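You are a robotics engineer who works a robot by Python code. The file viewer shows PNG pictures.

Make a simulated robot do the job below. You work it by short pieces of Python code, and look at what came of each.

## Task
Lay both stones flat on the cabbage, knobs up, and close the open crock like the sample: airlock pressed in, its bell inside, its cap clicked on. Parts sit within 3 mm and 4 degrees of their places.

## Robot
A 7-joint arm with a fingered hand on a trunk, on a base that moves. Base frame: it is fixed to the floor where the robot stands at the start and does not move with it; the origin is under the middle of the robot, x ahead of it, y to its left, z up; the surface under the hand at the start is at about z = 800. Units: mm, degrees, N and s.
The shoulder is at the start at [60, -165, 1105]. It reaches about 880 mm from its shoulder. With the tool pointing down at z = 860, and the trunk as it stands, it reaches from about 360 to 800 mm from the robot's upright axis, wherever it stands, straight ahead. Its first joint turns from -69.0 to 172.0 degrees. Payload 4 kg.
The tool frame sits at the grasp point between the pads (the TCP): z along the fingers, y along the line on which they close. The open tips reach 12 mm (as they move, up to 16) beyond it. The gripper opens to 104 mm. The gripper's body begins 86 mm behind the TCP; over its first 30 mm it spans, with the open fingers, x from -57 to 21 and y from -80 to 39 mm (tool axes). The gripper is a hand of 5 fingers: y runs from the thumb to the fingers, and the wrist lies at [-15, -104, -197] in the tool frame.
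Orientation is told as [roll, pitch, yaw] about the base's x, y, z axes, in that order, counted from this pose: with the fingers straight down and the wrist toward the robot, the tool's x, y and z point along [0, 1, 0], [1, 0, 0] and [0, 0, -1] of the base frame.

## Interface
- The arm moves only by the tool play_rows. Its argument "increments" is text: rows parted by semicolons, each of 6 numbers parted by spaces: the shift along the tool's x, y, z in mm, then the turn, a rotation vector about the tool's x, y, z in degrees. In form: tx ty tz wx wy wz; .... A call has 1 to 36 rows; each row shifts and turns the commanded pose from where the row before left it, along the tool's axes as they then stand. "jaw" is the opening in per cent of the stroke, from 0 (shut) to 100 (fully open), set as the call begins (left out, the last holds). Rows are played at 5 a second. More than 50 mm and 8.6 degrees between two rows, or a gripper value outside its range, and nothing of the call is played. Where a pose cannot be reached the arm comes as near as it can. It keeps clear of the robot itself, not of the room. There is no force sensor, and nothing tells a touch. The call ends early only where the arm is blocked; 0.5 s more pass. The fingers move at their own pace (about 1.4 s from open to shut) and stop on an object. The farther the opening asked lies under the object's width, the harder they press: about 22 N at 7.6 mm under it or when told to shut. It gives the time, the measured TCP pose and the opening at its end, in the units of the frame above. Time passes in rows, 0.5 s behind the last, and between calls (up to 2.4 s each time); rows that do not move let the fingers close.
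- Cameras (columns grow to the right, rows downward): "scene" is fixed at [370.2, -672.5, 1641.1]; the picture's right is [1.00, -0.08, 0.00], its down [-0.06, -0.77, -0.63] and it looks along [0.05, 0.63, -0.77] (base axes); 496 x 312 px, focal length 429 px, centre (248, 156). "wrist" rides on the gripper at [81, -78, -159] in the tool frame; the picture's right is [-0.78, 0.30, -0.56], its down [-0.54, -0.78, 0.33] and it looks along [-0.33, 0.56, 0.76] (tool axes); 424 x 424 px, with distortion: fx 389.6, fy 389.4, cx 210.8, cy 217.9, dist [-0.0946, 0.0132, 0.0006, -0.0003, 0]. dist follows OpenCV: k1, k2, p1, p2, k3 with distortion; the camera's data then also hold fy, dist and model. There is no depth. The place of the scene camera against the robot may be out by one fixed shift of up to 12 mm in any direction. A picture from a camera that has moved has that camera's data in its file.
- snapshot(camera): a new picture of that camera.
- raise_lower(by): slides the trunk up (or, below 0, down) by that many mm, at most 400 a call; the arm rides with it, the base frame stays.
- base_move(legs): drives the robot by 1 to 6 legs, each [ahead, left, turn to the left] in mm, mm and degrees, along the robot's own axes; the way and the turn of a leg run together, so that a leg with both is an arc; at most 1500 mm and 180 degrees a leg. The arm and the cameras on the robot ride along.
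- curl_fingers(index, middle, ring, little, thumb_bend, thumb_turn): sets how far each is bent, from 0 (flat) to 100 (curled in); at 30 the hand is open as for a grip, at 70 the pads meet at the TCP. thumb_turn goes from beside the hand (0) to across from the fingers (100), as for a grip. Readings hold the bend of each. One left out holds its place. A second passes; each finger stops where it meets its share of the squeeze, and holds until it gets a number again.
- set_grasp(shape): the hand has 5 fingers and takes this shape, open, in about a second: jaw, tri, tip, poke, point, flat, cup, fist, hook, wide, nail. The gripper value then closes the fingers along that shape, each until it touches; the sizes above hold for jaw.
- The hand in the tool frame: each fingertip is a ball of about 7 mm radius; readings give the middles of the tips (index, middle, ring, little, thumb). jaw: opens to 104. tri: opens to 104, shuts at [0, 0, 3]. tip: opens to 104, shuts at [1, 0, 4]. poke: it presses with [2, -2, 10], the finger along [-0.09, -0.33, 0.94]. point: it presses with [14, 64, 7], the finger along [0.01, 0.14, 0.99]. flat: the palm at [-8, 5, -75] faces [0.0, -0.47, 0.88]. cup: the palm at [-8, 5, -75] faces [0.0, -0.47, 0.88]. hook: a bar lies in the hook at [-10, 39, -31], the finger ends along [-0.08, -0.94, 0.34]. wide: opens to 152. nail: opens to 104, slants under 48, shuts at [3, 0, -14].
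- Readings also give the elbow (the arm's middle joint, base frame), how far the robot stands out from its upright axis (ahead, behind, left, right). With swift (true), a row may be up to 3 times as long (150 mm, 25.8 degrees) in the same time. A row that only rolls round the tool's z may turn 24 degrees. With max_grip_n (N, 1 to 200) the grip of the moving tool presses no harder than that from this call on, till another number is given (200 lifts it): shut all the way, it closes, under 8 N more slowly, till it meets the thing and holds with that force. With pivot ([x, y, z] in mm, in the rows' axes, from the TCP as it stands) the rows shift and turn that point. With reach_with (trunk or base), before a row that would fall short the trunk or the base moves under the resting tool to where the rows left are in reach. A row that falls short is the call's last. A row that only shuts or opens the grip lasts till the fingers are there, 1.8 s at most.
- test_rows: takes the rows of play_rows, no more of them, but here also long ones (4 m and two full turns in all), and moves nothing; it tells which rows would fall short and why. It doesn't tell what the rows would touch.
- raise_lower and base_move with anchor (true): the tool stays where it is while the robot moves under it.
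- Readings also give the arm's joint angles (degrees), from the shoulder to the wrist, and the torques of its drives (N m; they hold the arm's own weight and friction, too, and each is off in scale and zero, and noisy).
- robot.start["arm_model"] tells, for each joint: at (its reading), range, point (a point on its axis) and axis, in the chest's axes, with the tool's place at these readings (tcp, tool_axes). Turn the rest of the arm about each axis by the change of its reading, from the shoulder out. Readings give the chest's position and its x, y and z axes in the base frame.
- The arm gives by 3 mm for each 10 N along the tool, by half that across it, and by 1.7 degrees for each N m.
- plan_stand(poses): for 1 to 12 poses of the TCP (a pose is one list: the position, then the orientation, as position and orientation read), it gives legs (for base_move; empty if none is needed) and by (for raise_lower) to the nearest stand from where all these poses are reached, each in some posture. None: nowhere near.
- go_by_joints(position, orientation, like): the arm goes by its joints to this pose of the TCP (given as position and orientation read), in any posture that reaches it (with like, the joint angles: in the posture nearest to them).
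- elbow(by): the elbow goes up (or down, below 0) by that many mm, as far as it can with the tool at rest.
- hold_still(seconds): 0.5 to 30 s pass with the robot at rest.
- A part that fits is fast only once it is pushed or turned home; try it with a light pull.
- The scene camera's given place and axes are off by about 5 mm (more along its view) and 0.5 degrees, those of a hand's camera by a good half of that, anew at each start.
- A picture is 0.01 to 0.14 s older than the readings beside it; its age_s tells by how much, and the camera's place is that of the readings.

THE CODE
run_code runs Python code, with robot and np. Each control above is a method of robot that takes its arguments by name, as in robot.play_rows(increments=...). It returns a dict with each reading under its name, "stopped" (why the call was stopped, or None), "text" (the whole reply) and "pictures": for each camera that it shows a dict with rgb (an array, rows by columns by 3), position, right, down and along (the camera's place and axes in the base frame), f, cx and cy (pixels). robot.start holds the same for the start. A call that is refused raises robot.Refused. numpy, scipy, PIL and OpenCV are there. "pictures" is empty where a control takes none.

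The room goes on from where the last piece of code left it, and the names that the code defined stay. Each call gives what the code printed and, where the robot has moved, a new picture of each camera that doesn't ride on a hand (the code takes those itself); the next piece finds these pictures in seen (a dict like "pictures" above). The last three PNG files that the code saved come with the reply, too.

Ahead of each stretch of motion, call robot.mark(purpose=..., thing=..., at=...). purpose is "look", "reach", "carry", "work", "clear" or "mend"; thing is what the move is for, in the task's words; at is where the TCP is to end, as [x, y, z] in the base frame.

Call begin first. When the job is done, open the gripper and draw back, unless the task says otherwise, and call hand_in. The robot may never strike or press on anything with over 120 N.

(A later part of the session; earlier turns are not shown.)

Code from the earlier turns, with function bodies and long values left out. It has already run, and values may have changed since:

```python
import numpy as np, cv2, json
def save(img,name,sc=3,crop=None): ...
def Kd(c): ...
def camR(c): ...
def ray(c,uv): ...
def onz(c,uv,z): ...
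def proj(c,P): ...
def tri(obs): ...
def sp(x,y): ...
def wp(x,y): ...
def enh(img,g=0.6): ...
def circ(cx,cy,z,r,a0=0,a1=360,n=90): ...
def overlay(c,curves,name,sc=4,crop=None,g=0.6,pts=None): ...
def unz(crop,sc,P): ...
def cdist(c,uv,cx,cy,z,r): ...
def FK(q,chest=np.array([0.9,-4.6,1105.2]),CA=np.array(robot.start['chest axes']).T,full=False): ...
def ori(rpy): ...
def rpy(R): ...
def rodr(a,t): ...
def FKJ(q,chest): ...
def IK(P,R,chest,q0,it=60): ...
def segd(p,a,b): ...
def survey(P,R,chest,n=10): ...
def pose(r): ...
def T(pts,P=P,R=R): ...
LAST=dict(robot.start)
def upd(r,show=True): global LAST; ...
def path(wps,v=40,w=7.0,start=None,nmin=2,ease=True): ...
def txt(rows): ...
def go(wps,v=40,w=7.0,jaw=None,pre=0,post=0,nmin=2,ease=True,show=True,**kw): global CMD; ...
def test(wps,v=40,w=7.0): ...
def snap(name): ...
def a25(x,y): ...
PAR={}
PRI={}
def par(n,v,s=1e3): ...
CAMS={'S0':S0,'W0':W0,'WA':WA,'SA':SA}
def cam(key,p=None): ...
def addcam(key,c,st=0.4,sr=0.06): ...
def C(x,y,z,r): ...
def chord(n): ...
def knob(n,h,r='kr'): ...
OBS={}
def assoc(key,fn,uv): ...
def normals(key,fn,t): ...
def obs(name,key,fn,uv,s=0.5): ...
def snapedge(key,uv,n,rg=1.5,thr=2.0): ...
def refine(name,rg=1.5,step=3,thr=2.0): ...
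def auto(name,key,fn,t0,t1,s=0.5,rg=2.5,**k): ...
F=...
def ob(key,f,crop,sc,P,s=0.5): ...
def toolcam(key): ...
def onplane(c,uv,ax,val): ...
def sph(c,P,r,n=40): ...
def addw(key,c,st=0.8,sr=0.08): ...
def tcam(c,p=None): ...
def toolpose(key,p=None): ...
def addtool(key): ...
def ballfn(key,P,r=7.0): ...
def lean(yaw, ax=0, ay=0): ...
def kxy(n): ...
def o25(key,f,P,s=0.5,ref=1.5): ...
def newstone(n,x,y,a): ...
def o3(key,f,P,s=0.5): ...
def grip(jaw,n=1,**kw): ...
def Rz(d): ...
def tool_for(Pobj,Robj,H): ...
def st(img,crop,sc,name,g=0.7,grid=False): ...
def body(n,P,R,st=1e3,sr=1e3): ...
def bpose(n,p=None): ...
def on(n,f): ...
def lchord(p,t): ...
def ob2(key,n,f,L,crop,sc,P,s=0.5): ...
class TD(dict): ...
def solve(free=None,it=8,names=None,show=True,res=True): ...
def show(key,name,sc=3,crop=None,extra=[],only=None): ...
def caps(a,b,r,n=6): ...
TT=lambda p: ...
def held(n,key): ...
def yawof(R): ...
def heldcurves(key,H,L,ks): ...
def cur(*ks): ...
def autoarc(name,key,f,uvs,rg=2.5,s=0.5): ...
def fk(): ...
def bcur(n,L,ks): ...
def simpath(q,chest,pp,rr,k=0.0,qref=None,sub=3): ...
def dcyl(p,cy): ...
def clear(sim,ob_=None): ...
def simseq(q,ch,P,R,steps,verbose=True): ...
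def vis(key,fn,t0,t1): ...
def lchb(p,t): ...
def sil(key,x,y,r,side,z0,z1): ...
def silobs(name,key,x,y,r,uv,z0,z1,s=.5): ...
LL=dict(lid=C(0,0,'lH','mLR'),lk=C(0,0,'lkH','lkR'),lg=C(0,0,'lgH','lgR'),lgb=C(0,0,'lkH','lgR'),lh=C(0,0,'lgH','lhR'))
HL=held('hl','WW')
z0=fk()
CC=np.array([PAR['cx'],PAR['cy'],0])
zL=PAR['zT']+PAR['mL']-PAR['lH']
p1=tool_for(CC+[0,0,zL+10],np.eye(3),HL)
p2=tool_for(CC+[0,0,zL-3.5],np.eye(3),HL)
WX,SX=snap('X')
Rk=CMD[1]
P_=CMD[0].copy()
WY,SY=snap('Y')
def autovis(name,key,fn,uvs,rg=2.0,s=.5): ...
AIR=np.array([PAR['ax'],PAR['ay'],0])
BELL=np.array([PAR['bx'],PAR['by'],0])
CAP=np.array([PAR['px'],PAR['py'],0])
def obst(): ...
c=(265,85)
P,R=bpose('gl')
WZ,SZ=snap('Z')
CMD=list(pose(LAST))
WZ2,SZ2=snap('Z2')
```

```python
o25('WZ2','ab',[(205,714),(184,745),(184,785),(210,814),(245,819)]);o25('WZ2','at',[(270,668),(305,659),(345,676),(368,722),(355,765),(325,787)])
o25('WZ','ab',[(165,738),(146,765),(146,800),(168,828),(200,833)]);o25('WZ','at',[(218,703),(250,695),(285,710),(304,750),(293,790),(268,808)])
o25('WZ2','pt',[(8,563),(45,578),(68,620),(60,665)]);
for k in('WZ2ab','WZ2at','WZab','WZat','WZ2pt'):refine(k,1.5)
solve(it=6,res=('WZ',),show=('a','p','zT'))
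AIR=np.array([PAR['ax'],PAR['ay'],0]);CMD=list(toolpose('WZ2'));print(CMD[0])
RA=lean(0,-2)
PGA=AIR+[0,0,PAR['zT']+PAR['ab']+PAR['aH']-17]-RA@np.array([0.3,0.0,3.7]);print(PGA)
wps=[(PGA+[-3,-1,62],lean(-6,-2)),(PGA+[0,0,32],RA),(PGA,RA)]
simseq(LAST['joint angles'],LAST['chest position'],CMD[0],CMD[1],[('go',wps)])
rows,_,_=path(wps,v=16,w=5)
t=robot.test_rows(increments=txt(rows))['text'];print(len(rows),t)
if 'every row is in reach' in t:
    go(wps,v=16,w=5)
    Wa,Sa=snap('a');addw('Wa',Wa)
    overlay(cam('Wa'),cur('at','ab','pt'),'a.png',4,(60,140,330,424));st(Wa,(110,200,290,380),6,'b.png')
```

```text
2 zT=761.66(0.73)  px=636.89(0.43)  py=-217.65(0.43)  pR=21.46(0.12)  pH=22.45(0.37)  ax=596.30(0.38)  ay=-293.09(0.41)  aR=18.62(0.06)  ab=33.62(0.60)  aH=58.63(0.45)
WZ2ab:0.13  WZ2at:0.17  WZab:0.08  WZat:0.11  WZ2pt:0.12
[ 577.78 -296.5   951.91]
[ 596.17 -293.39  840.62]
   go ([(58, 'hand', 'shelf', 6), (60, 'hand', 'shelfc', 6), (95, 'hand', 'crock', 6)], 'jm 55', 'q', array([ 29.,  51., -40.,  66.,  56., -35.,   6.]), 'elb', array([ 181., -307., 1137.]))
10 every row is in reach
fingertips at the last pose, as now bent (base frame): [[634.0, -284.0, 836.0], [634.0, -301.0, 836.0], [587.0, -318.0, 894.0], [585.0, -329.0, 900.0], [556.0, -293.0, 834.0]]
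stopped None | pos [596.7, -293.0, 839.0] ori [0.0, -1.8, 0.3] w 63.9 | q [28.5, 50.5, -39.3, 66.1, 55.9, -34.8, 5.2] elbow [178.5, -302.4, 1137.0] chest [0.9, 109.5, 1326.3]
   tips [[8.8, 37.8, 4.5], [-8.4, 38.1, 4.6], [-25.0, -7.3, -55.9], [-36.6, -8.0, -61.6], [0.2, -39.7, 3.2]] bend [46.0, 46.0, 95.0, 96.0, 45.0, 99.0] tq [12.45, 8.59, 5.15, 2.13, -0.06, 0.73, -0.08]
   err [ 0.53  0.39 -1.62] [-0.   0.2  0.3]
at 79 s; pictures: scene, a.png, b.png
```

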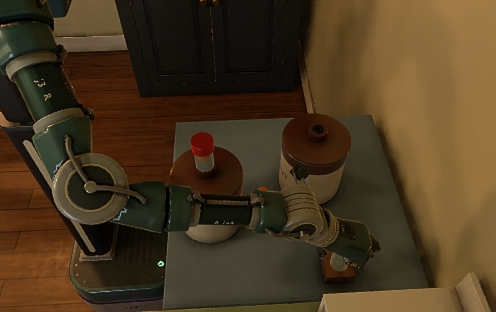

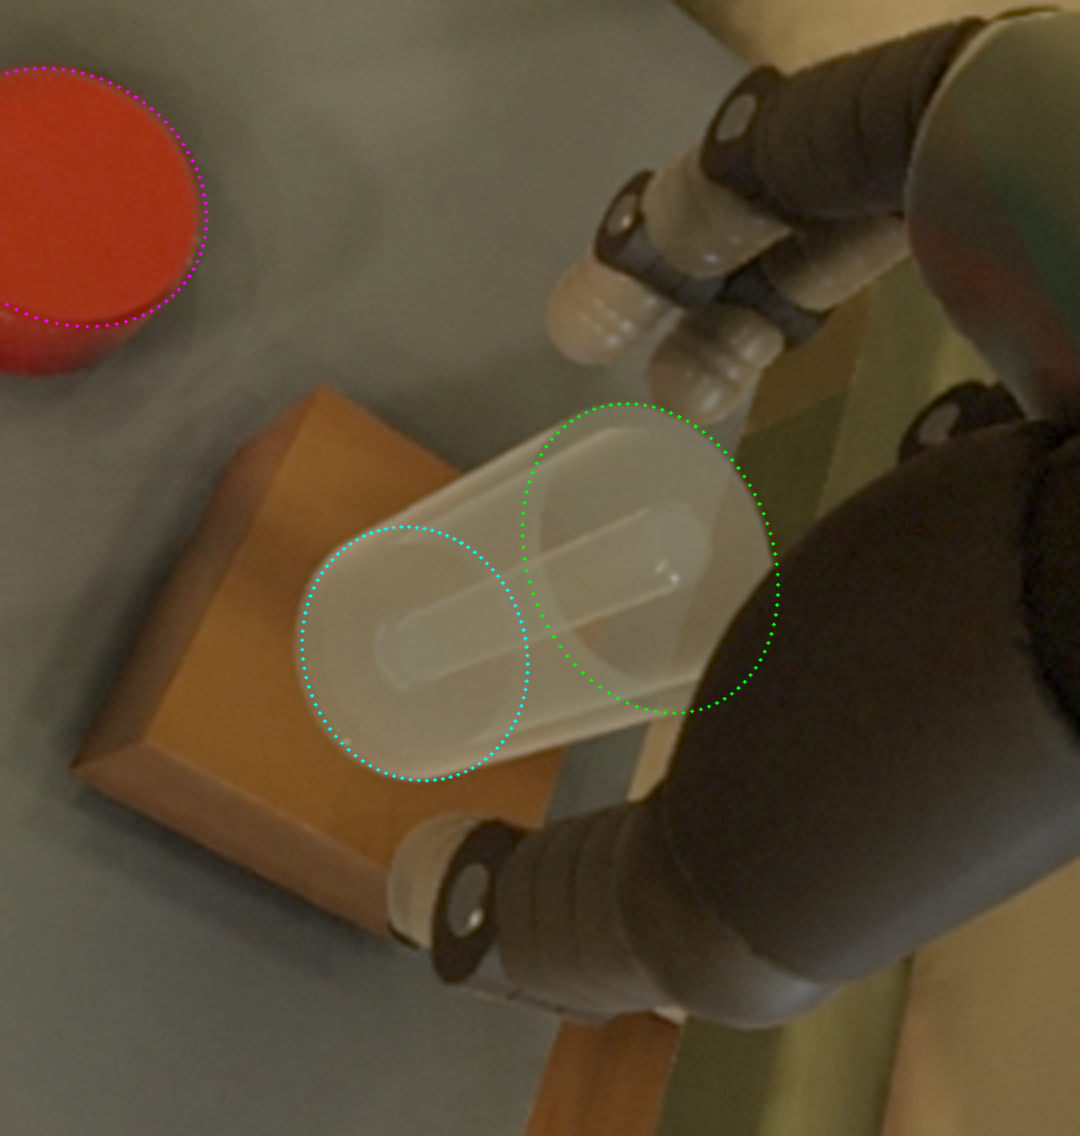

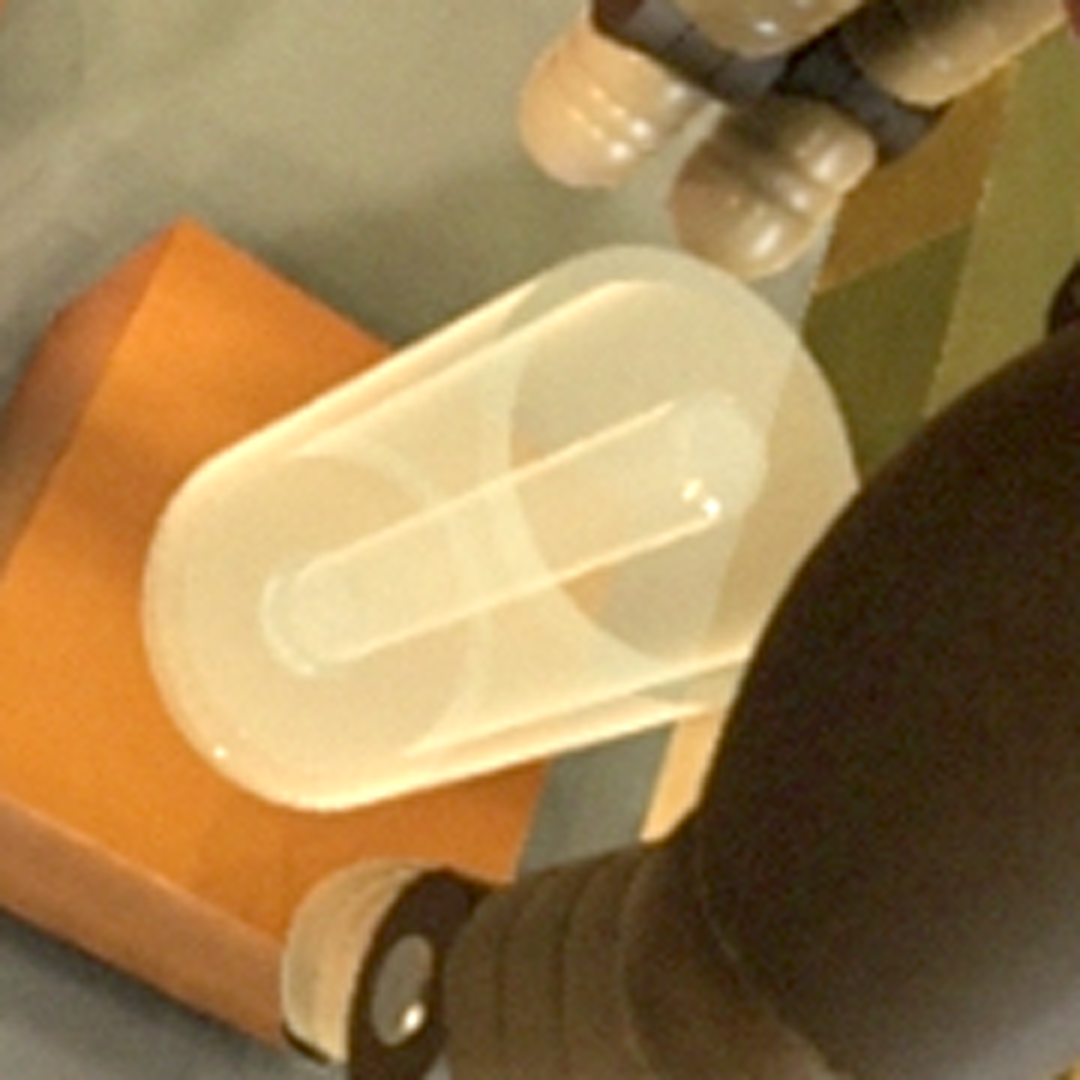

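```python
c=(110,200)
par('aRi',15.8);par('atR',5.5);par('atH',58)
F['ati']=C('ax','ay','zT+ab+aH','aRi');F['atube']=C('ax','ay','zT+ab+atH','atR')
ob('Wa','ab',c,6,[(200,470),(155,535),(142,610),(165,700),(230,775),(320,810)])
ob('Wa','at',c,6,[(560,265),(630,244),(710,262),(790,325),(840,410),(857,470)])
ob('Wa','ati',c,6,[(525,360),(510,440),(530,530),(580,610),(640,655)])
ob('Wa','atube',c,6,[(690,398),(730,398),(762,440),(762,485)],1)
silobs('Waas1','Wa','ax','ay','aR',unz(c,6,[(240,442),(380,360),(520,287)]),780,880);silobs('Waas2','Wa','ax','ay','aR',unz(c,6,[(380,800),(540,760),(700,715)]),780,880)
silobs('Waat1','Wa','ax','ay','atR',unz(c,6,[(340,547),(500,473),(660,402)]),780,880,1);silobs('Waat2','Wa','ax','ay','atR',unz(c,6,[(380,655),(540,595),(690,535)]),780,880,1)
obs('Wapt','Wa',F['pt'],unz((60,140),4,[(10,72),(70,70),(140,102),(190,165),(203,230)]));obs('Wapb','Wa',F['pb'],unz((60,140),4,[(10,372),(50,375),(95,363)]))
solve(it=3,show=False)
for k in('Waab','Waat','Waati','Waas1','Waas2','Wapt','Wapb'):refine(k,1.0)
solve(it=6,res=('Wa',),show=('a','p','zT'))
Pt,Rt=toolpose('Wa');print(Rt.T@(np.array([PAR['ax'],PAR['ay'],Pt[2]-3.7])-Pt))
grip(0,max_grip_n=22)
Wb,Sb=snap('b');addw('Wb',Wb)
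overlay(cam('Wb'),cur('at','ab','pt'),'a.png',4,(60,140,330,424))
```

```text
2 zT=761.57(0.72)  px=636.78(0.39)  py=-217.53(0.39)  pR=21.47(0.11)  pH=22.45(0.34)  ax=596.29(0.36)  ay=-293.04(0.38)  aR=18.53(0.05)  ab=33.15(0.51)  aH=59.45(0.27)  aRi=15.44(0.10)  atR=5.26(0.20)  atH=64.01(0.59)
Waab:0.11  Waat:0.15  Waati:0.14  Waatube:0.71  Waas1:0.07  Waas2:0.13  Waat1:0.14  Waat2:0.49  Wapt:0.21  Wapb:0.26
[ 0.08 -0.59  3.68]
stopped None | pos [596.4, -293.3, 838.7] ori [0.0, -1.8, 0.2] w 27.5 | q [28.5, 50.5, -39.2, 66.1, 55.9, -34.7, 5.3] elbow [178.5, -302.4, 1137.0] chest [0.8, 109.5, 1326.3]
   tips [[8.9, 19.2, 3.9], [-9.1, 18.6, 2.9], [-25.1, -6.5, -58.2], [-35.5, -7.9, -65.1], [0.4, -24.1, 3.2]] bend [60.0, 61.0, 97.0, 98.0, 57.0, 100.0] tq [11.85, 8.86, 6.0, 2.41, 0.0, 0.62, 0.08]
at 81 s; pictures: scene, a.png
```

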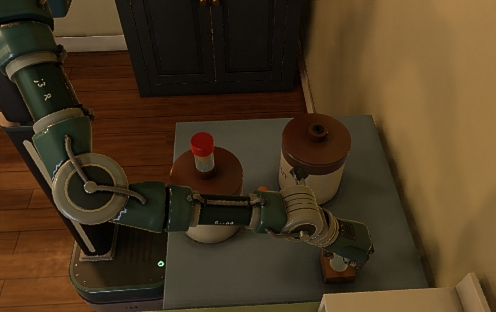

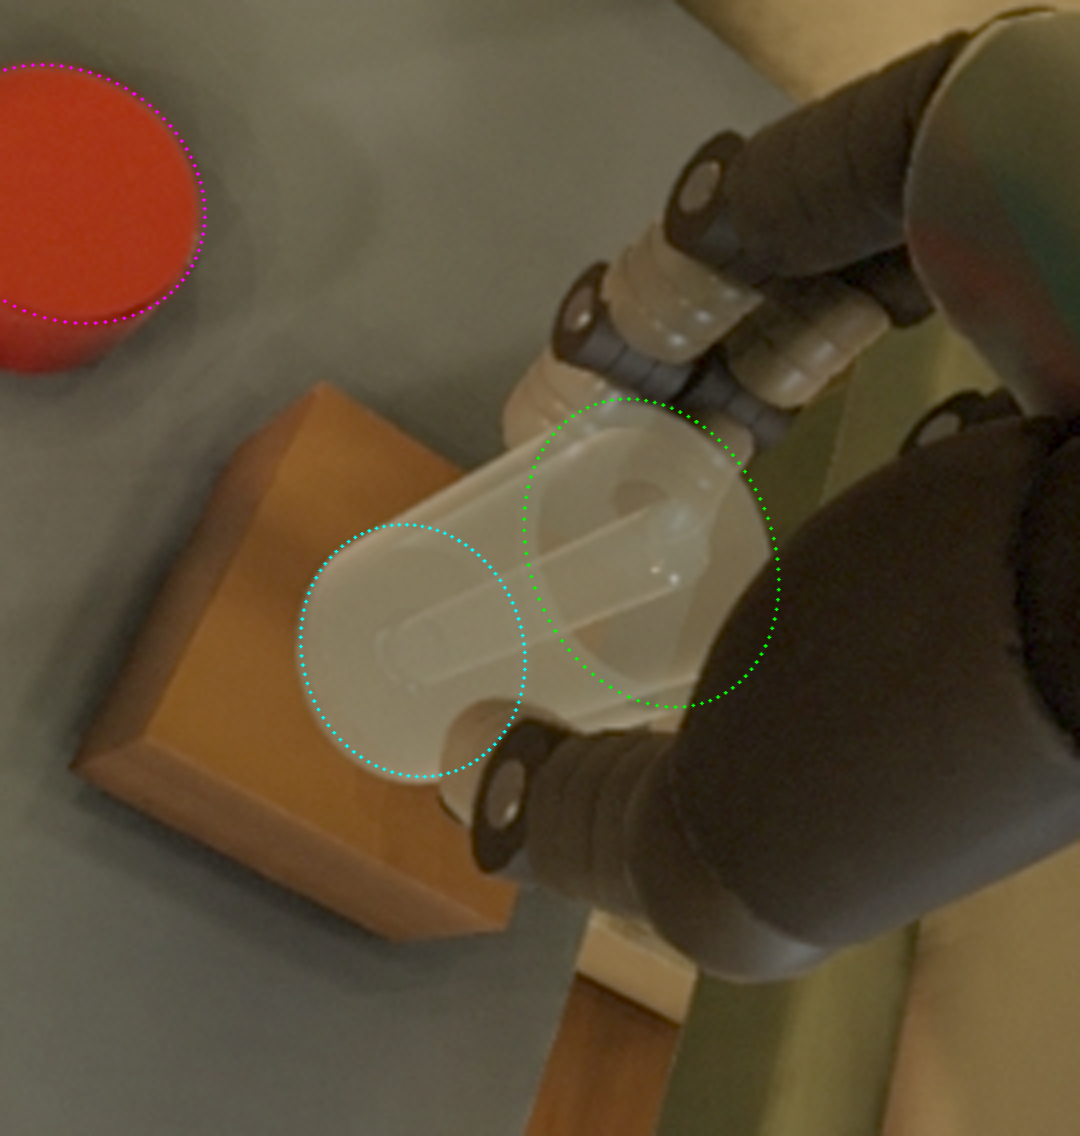

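```python
robot.mark(purpose='carry',thing='airlock',at=[575,-53,998])
Pt,Rt=toolpose('Wa');HA=(Rt.T@(np.array([PAR['ax'],PAR['ay'],PAR['zT']+PAR['ab']])-Pt),Rt.T@np.eye(3));print(HA[0])
CMD=[Pt,Rt]
go([(CMD[0]+[0,0,48],CMD[1])],v=12)
Wc,Sc=snap('c');addw('Wc',Wc)
st(Wc,(60,190,290,390),5,'a.png');save(enh(Sc,.5),'b.png',9,(295,195,395,295))
```

```text
[ 0.13 -1.99 44.55]
stopped None | pos [596.6, -292.6, 887.5] ori [0.0, -1.8, 0.2] w 26.7 | q [29.0, 54.8, -37.6, 73.7, 55.2, -40.2, 9.4] elbow [169.2, -321.4, 1152.8] chest [0.9, 109.3, 1326.3]
   tips [[8.9, 19.2, 3.9], [-9.5, 19.3, 3.9], [-25.0, -5.0, -65.0], [-37.2, -4.7, -70.1], [0.1, -25.3, 3.5]] bend [60.0, 61.0, 100.0, 100.0, 57.0, 100.0] tq [13.28, 8.45, 7.31, 2.63, -0.04, 0.58, 0.06]
   err [-0.15  0.51  0.19] [0.07 0.17 0.04]
at 83 s; pictures: scene, a.png, b.png
```

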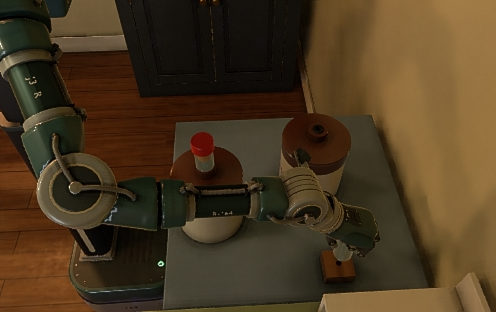

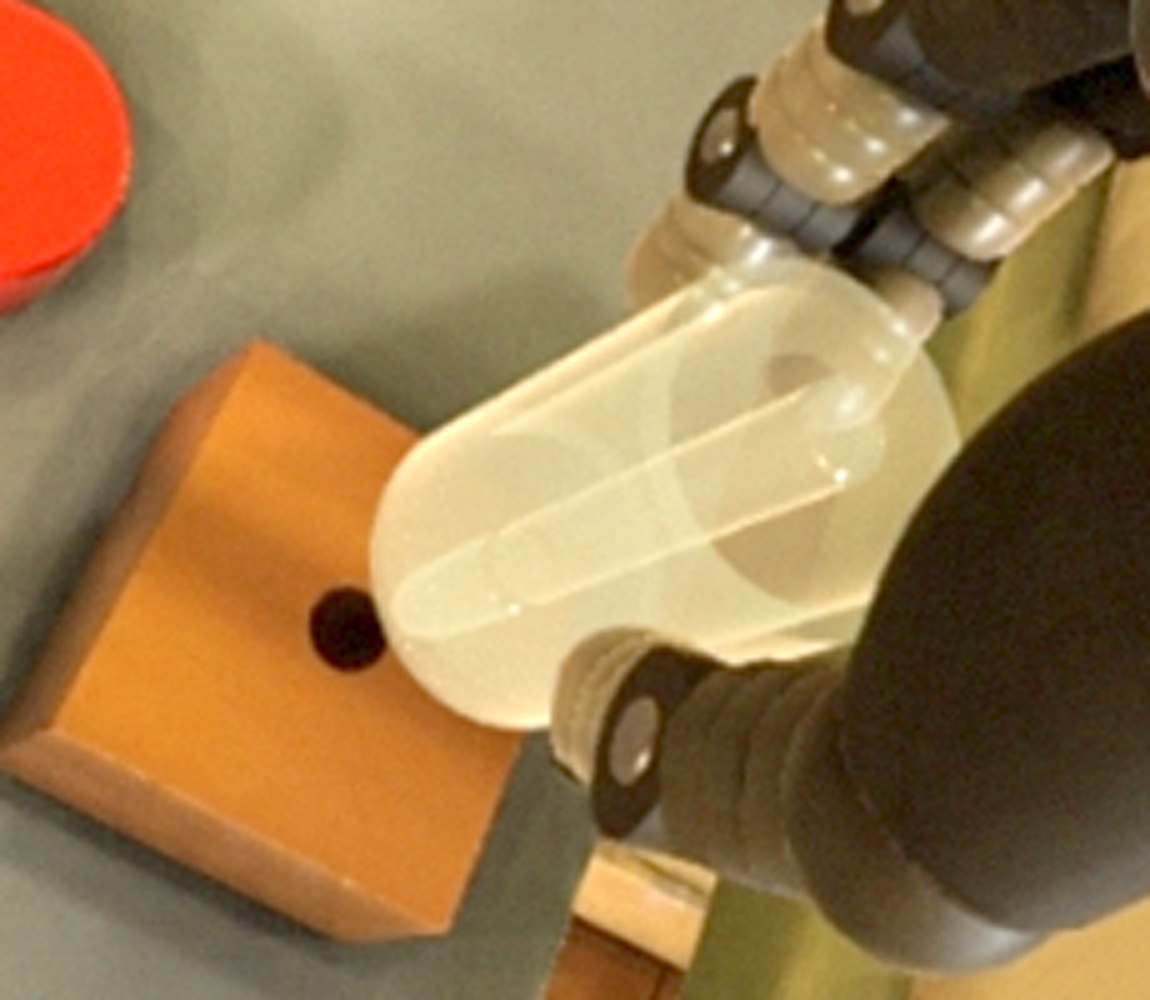

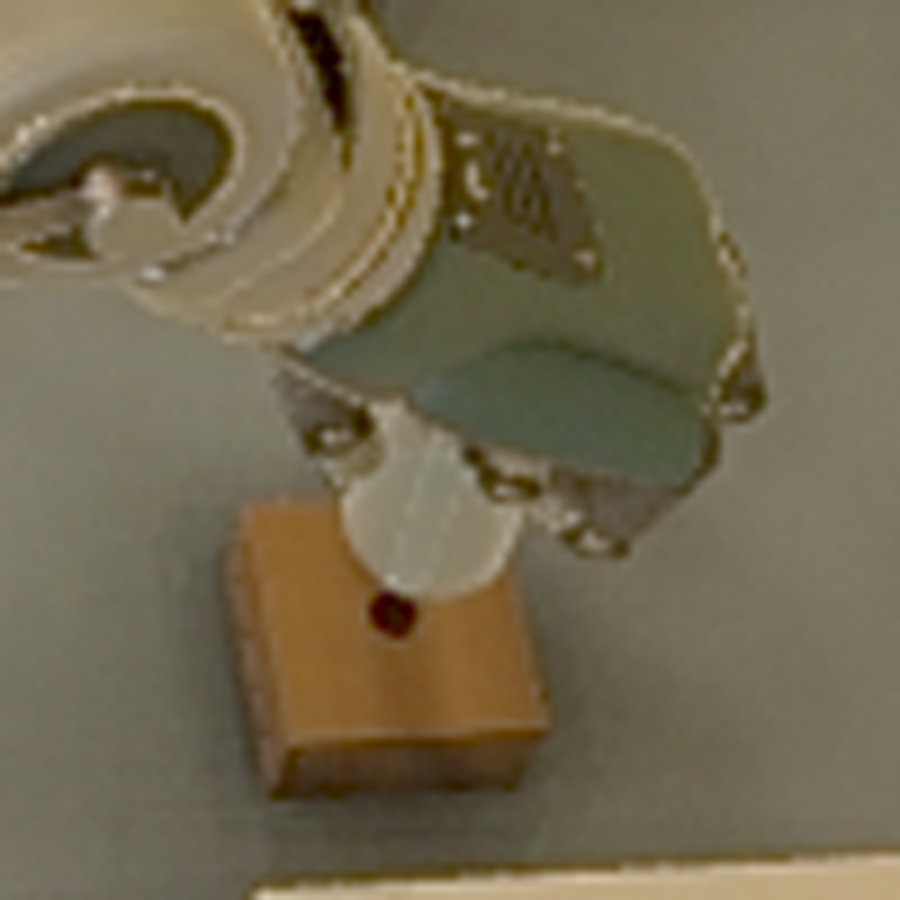

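```python
def bsil(key,n,r,side,z0,z1):
    def fn(p,t):
        P,R=bpose(n,p);rr=eval(r,{},p);d=R.T@(CAMS[key]['position']-P);D=np.hypot(d[0],d[1]);a=np.arctan2(d[1],d[0])+side*np.arccos(rr/D)
        return np.c_[np.full(len(t),rr*np.cos(a)),np.full(len(t),rr*np.sin(a)),t]@R.T+P
    fn.tr=(z0,z1);return fn
def bsilobs(name,key,n,r,uv,z0,z1,s=.5):
    best=None
    for side in(1,-1):
        fn=bsil(key,n,r,side,z0,z1);t=assoc(key,fn,uv);e=np.abs(proj(cam(key),fn(PAR,t))-uv).sum()
        if best is None or e<best[0]: best=(e,fn)
    obs(name,key,best[1],uv,s)
par('asL',24);par('asR',4.8,0.6)
AL=dict(ab=C(0,0,0,'aR'),at=C(0,0,'aH','aR'),ati=C(0,0,'aH','aRi'),tip=C(0,0,'-asL','asR'),tube=C(0,0,'atH','atR'))
Pg,Rg=toolpose('Wc');body('ha',Pg+Rg@HA[0],Rg@HA[1],sr=4);PRI['harz']=(0,.01)
c=(60,190)
ob2('Wc','ha','ab',AL,c,5,[(415,445),(380,495),(370,560),(390,635),(445,698),(520,728)])
ob2('Wc','ha','at',AL,c,5,[(780,256),(840,272),(925,355),(955,430)])
ob2('Wc','ha','ati',AL,c,5,[(680,350),(668,420),(685,495),(725,560),(780,598)])
ob2('Wc','ha','tip',AL,c,5,[(408,575),(392,598),(398,625),(425,640)],.8)
bsilobs('Wcs1','Wc','ha','aR',unz(c,5,[(440,428),(540,373),(640,318)]),-10,70);bsilobs('Wcs2','Wc','ha','aR',unz(c,5,[(740,664),(790,653),(840,641)]),-10,70,1)
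bsilobs('Wct1','Wc','ha','atR',unz(c,5,[(540,515),(680,447),(795,393)]),-10,70,.8);bsilobs('Wct2','Wc','ha','atR',unz(c,5,[(570,592),(700,540),(830,488)]),-10,70,.8)
solve(it=4,show=False)
for k in('Wchaab','Wchaati','Wcs1'):refine(k,1.0)
solve(it=6,res=('Wc',),show=('ha','as'))
HA2=held('ha','Wc');print(HA[0],HA2[0],bpose('ha')[1][:,2])
G=bpose('gl')[0]+[0,0,PAR['lgH']];print('grommet',G)
Ph,Rh=tool_for(G+[0,0,PAR['asL']+9],np.eye(3),HA2);print(Ph,rpy(Rh))
CMD=[(CMD[0]+toolpose('Wc')[0])/2,CMD[1]]
wps=[((595,-275,960),CMD[1]),((588,-200,1035),CMD[1]),((578,-90,1050),Rh),(Ph+[0,-3,10],Rh),(Ph,Rh)]
simseq(LAST['joint angles'],LAST['chest position'],CMD[0],CMD[1],[('go',wps)])
rows,_,_=path(wps,v=30)
t=robot.test_rows(increments=txt(rows))['text'];print(len(rows),t)
if 'every row is in reach' in t and 15<PAR['asL']<33:
    go(wps,v=30)
    Wd,Sd=snap('d');addw('Wd',Wd);addcam('Sd',Sd)
    st(Wd,(60,190,290,390),5,'a.png');save(enh(Sd,.5),'b.png',12,(280,75,360,165));save(enh(Wd),'c.png',2.5)
```

```text
2 asL=25.27(1.35)  asR=4.54(0.38)  hax=595.64(0.93)  hay=-293.10(0.91)  haz=842.34(1.24)  harx=-0.76(0.17)  hary=-0.21(0.18)  harz=0.00(0.01)
Wchaab:0.10  Wchaat:0.21  Wchaati:0.14  Wchatip:0.16  Wcs1:0.06  Wcs2:1.07  Wct1:0.61  Wct2:0.46
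[ 0.13 -1.99 44.55] [-0.42 -2.14 44.92] [-0.    0.01  1.  ]
grommet [575.45 -53.27 953.15]
[ 576.22  -53.38 1032.38] [ 0.69 -1.76  0.13]
   go ([(81, 'hand', 'shelf', 0), (81, 'hand', 'shelfc', 0), (101, 'hand', 'collar', 10)], 'jm 35', 'q', array([ 41.,  44., -43., 109.,  34., -78.,  45.]), 'elb', array([ 239., -278., 1145.]))
14 every row is in reach
fingertips at the last pose, as now bent (base frame): [[594.0, -44.0, 1029.0], [594.0, -62.0, 1029.0], [568.0, -79.0, 1097.0], [568.0, -91.0, 1101.0], [550.0, -53.0, 1028.0]]
stopped None | pos [574.9, -53.3, 1031.6] ori [1.1, -1.8, 0.0] w 26.7 | q [40.6, 44.2, -42.6, 108.9, 33.5, -78.3, 44.6] elbow [235.0, -278.1, 1144.0] chest [0.1, 111.7, 1326.6]
   tips [[8.9, 19.2, 3.9], [-9.5, 19.3, 3.9], [-24.7, -4.1, -65.5], [-37.2, -4.7, -70.1], [-1.9, -25.4, 3.1]] bend [60.0, 61.0, 100.0, 100.0, 58.0, 100.0] tq [13.41, 3.56, 6.45, 2.46, -0.51, 0.67, 0.18]
   err [-1.32  0.08 -0.78] [ 0.41 -0.04 -0.12]
at 86 s; pictures: scene, a.png, b.png, c.png
```

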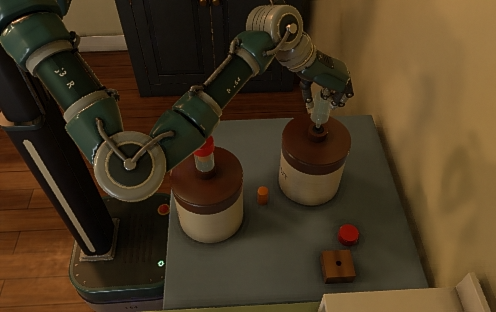

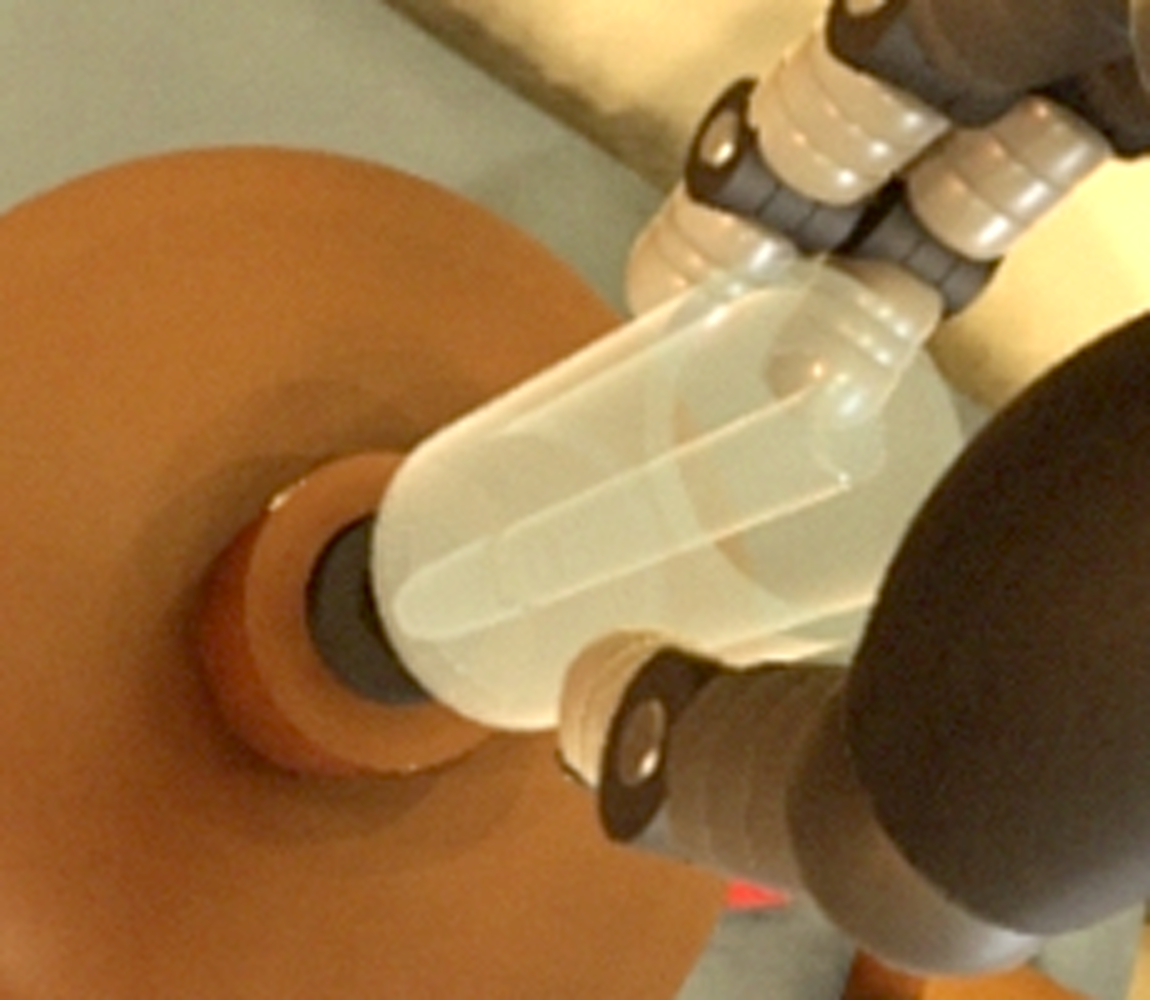

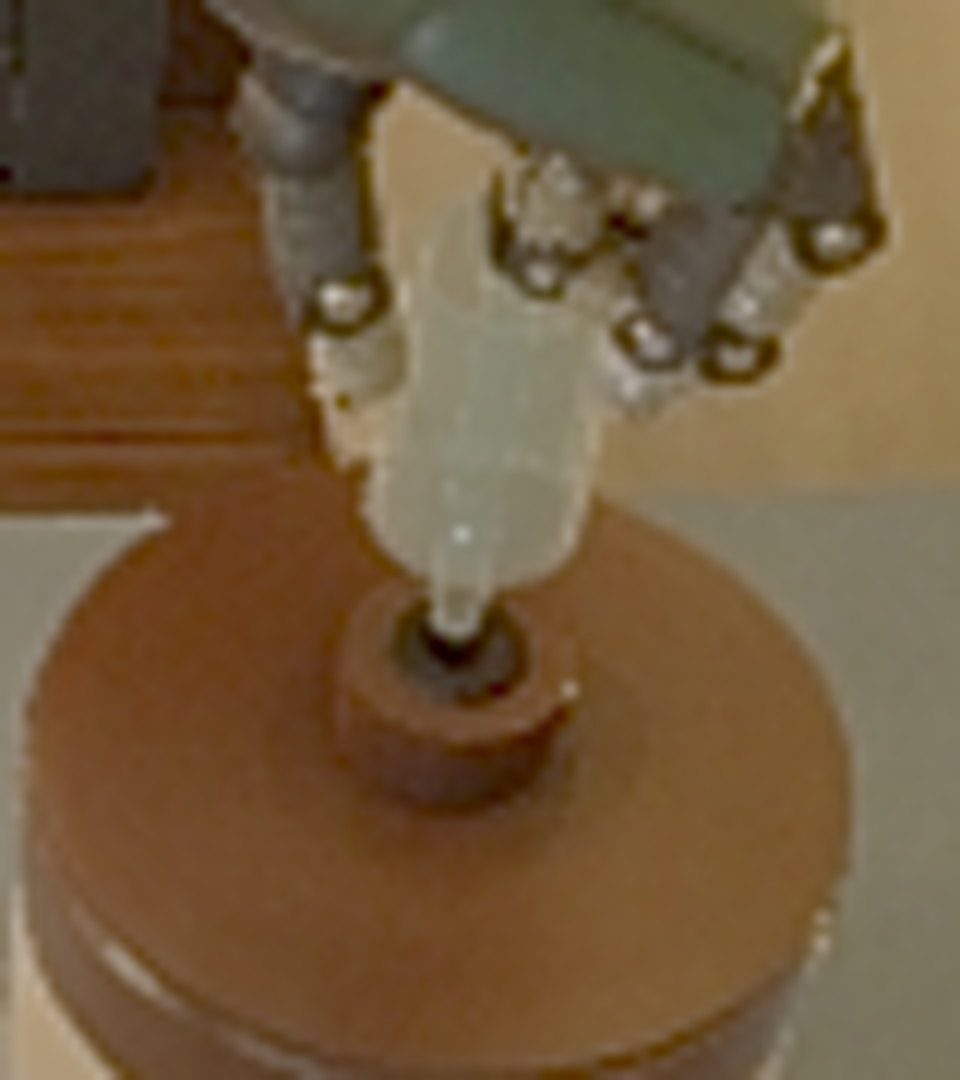

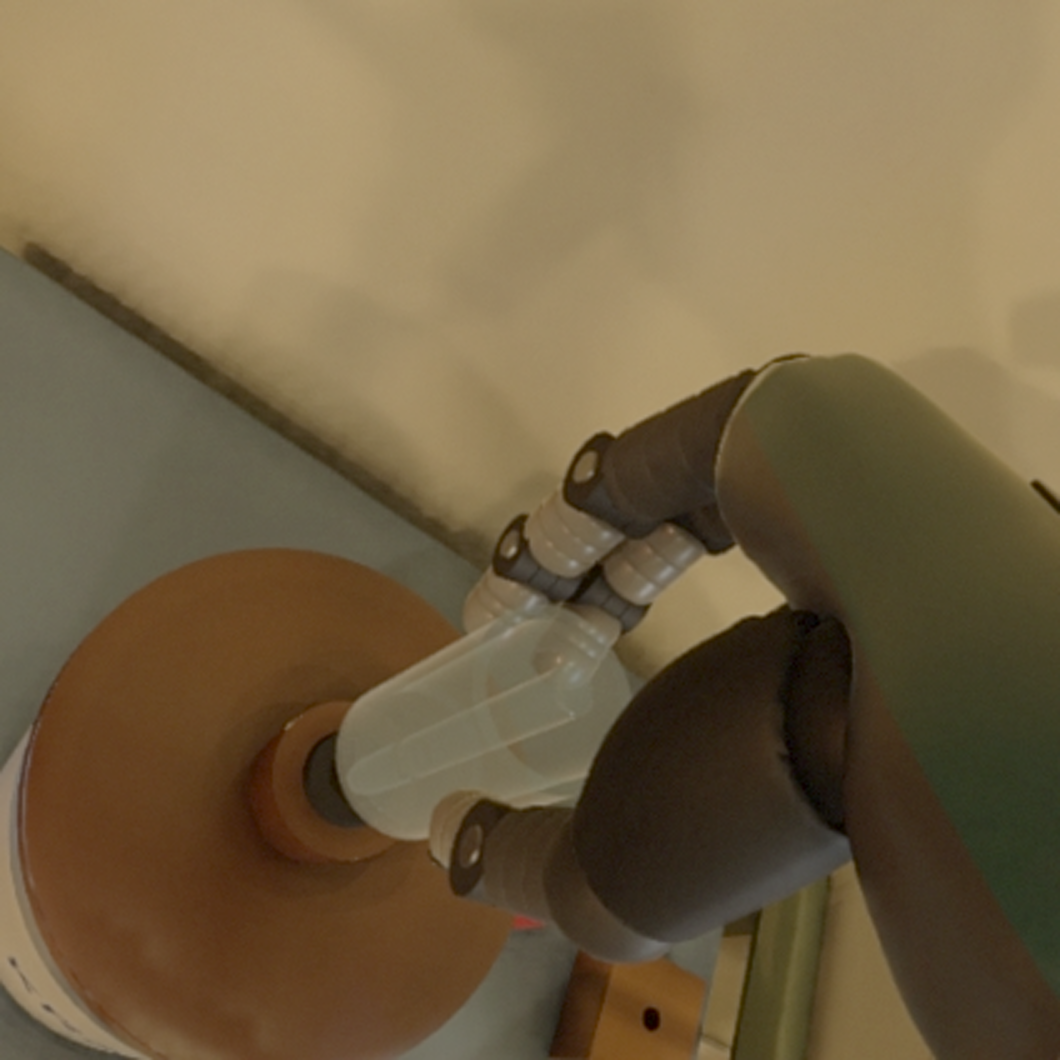

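```python
Pg,Rg=toolpose('Wd');body('hb',Pg+Rg@HA2[0],Rg@HA2[1],sr=4);PRI['hbrz']=(0,.01)
c=(60,190)
ob2('Wd','hb','ab',AL,c,5,[(415,447),(382,497),(372,560),(392,637),(447,700),(522,730)])
ob2('Wd','hb','at',AL,c,5,[(782,258),(842,274),(927,357),(957,432)])
ob2('Wd','hb','ati',AL,c,5,[(682,352),(671,420),(688,497),(727,562),(782,600)])
ob2('Wd','hb','tip',AL,c,5,[(410,577),(394,600),(400,627),(427,641)],.8)
bsilobs('Wds1','Wd','hb','aR',unz(c,5,[(442,430),(540,376),(625,330)]),-10,70)
bsilobs('Wdt1','Wd','hb','atR',unz(c,5,[(540,517),(680,451),(795,396)]),-10,70,.8);bsilobs('Wdt2','Wd','hb','atR',unz(c,5,[(570,596),(700,544),(830,492)]),-10,70,.8)
ob2('Wd','gl','lgb',LL,c,5,[(355,520),(318,560),(306,610),(322,665),(370,700),(410,702)])
ob2('Wd','gl','lk',LL,c,5,[(385,452),(320,468),(270,515),(244,590),(262,680),(330,752),(410,770),(470,750)])
ob2('Wd','gl','lid',LL,c,5,[(10,208),(110,165),(240,146),(380,165),(510,228),(610,315)]);obs('Wdgllid3','Wd',on('gl',LL['lid']),unz(c,5,[(720,915),(703,955),(682,992)]))
o25('Wd','band',[(18,830),(30,900),(65,985),(110,1040)])
c=(280,75)
ob2('Sd','hb','ab',AL,c,12,[(362,500),(378,545),(415,575)],.6);obs('Sdhbab2','Sd',on('hb',AL['ab']),unz(c,12,[(505,587),(550,572),(578,540)]),.6)
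ob2('Sd','hb','tip',AL,c,12,[(430,615),(440,636),(460,642),(480,628)],.5)
ob2('Sd','gl','lgb',LL,c,12,[(392,650),(410,685),(460,703),(505,690),(526,660)],.6)
ob2('Sd','gl','lid',LL,c,12,[(150,535),(70,615),(28,700)]);obs('Sdgllid2','Sd',on('gl',LL['lid']),unz(c,12,[(640,515),(740,575),(820,670),(850,770)]))
solve(it=4,show=False)
for k in('Wdhbab','Wdhbati','Wds1','Wdgllgb','Wdgllk','Wdgllid','Wdgllid3','Sdhbab','Sdhbab2','Sdhbtip','Sdgllgb','Sdgllid','Sdgllid2'):refine(k,1.0,step=2)
OBS['Wdband']['s']=1.5
solve(it=6,res=('Wd','Sd'),show=('hb','as','gl'))
P,R=bpose('hb');G=bpose('gl')[0]+bpose('gl')[1]@[0,0,PAR['lgH']]
print('tip-grommet',P+R@[0,0,-PAR['asL']]-G,'axis',R[:,2],np.degrees(np.arccos(R[2,2])),held('hb','Wd')[0],toolpose('Wd')[0],CMD[0])
show('Wd','a.png',5,(60,190,290,390));show('Sd','b.png',12,(280,75,360,165))
```

```text
2 glx=575.67(0.32)  gly=-53.05(0.33)  glz=914.24(0.80)  glrx=-0.18(0.11)  glry=0.02(0.10)  glrz=-0.00(0.01)  asL=25.82(0.86)  asR=4.37(0.27)  hbx=573.51(0.36)  hby=-53.24(0.35)  hbz=987.39(0.83)  hbrx=0.03(0.16)  hbry=0.13(0.16)  hbrz=0.00(0.01)
Wdhbab:0.09  Wdhbat:0.17  Wdhbati:0.17  Wdhbtip:0.13  Wds1:0.04  Wdt1:0.55  Wdt2:0.33  Wdgllgb:0.27  Wdgllk:0.35  Wdgllid:0.16  Wdgllid3:0.18  Wdband:3.51  Sdhbab:0.27  Sdhbab2:0.16  Sdhbtip:0.22  Sdgllgb:0.42  Sdgllid:0.17  Sdgllid2:0.09
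tip-grommet [-2.22 -0.12  8.66] axis [ 0.   -0.01  1.  ] 0.432111659716091 [-0.68 -2.18 44.86] [ 574.35  -53.37 1032.31] [ 576.22  -53.38 1032.38]
at 86 s; pictures: a.png, b.png
```

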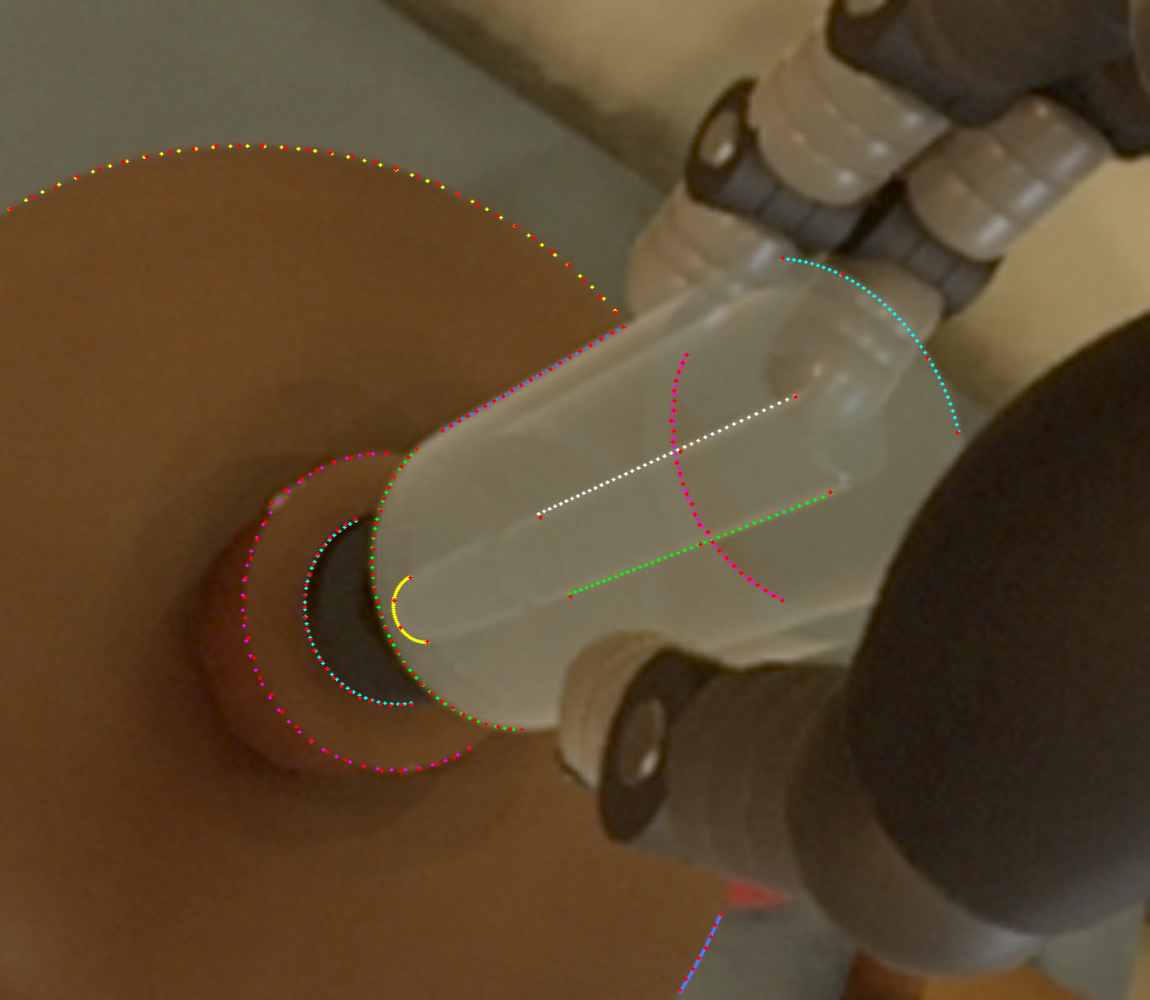

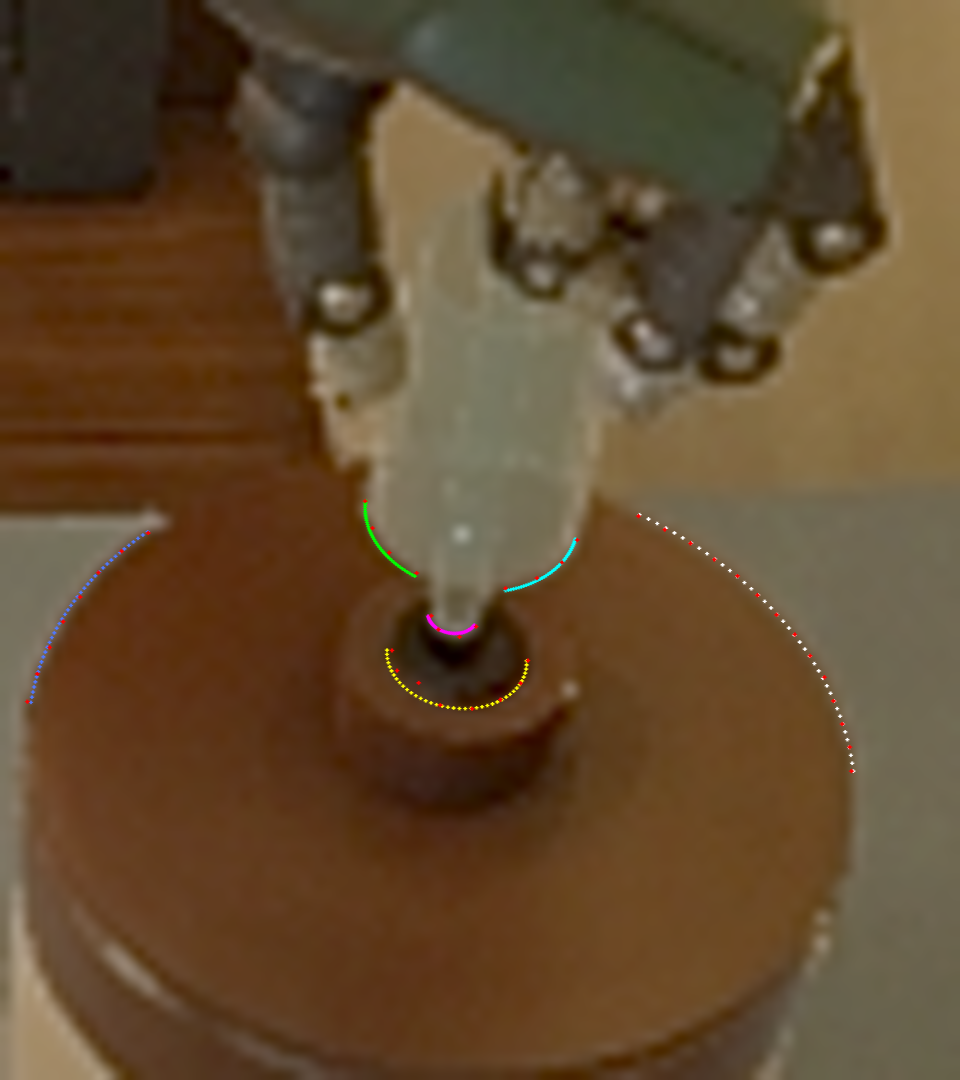

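```python
OBS.pop('Wdband')
HA3=held('hb','Wd');CMD=list(toolpose('Wd'));z0=fk();G=bpose('gl')[0]+bpose('gl')[1]@[0,0,PAR['lgH']]
p1=tool_for(G+[0,0,PAR['asL']+3],np.eye(3),HA3);p2=tool_for(G+[0,0,PAR['asL']-12],np.eye(3),HA3)
robot.mark(purpose='work',thing='airlock',at=[576,-53,997])
go([p1,p2],v=4.5,w=1)
print(fk()-z0,p2[0]-toolpose('Wd')[0])
We,Se=snap('e');addw('We',We);addcam('Se',Se)
overlay(cam('We'),heldcurves('We',HA3,AL,('ab','at','tip'))+bcur('gl',LL,('lk','lid')),'a.png',5,(60,190,290,390));save(enh(Se,.5),'b.png',12,(280,75,360,165))
```

```text
stopped None | pos [577.2, -52.9, 1011.1] ori [0.5, -1.5, -0.1] w 26.5 | q [39.9, 44.0, -44.7, 106.9, 31.9, -75.6, 45.2] elbow [233.6, -275.1, 1139.5] chest [-0.0, 111.9, 1326.5]
   tips [[7.8, 19.6, 4.7], [-9.6, 19.1, 4.8], [-24.7, -4.1, -65.5], [-37.2, -4.7, -70.1], [-1.9, -25.4, 3.1]] bend [60.0, 61.0, 100.0, 100.0, 57.0, 100.0] tq [14.26, 4.17, 7.07, 3.58, -0.49, 0.57, 0.08]
   err [ 0.78 -0.17 -0.55] [-0.12  0.34 -0.24]
[  2.95  -0.23 -21.26] [  2.07   0.63 -20.66]
at 87 s; pictures: scene, a.png, b.png
```

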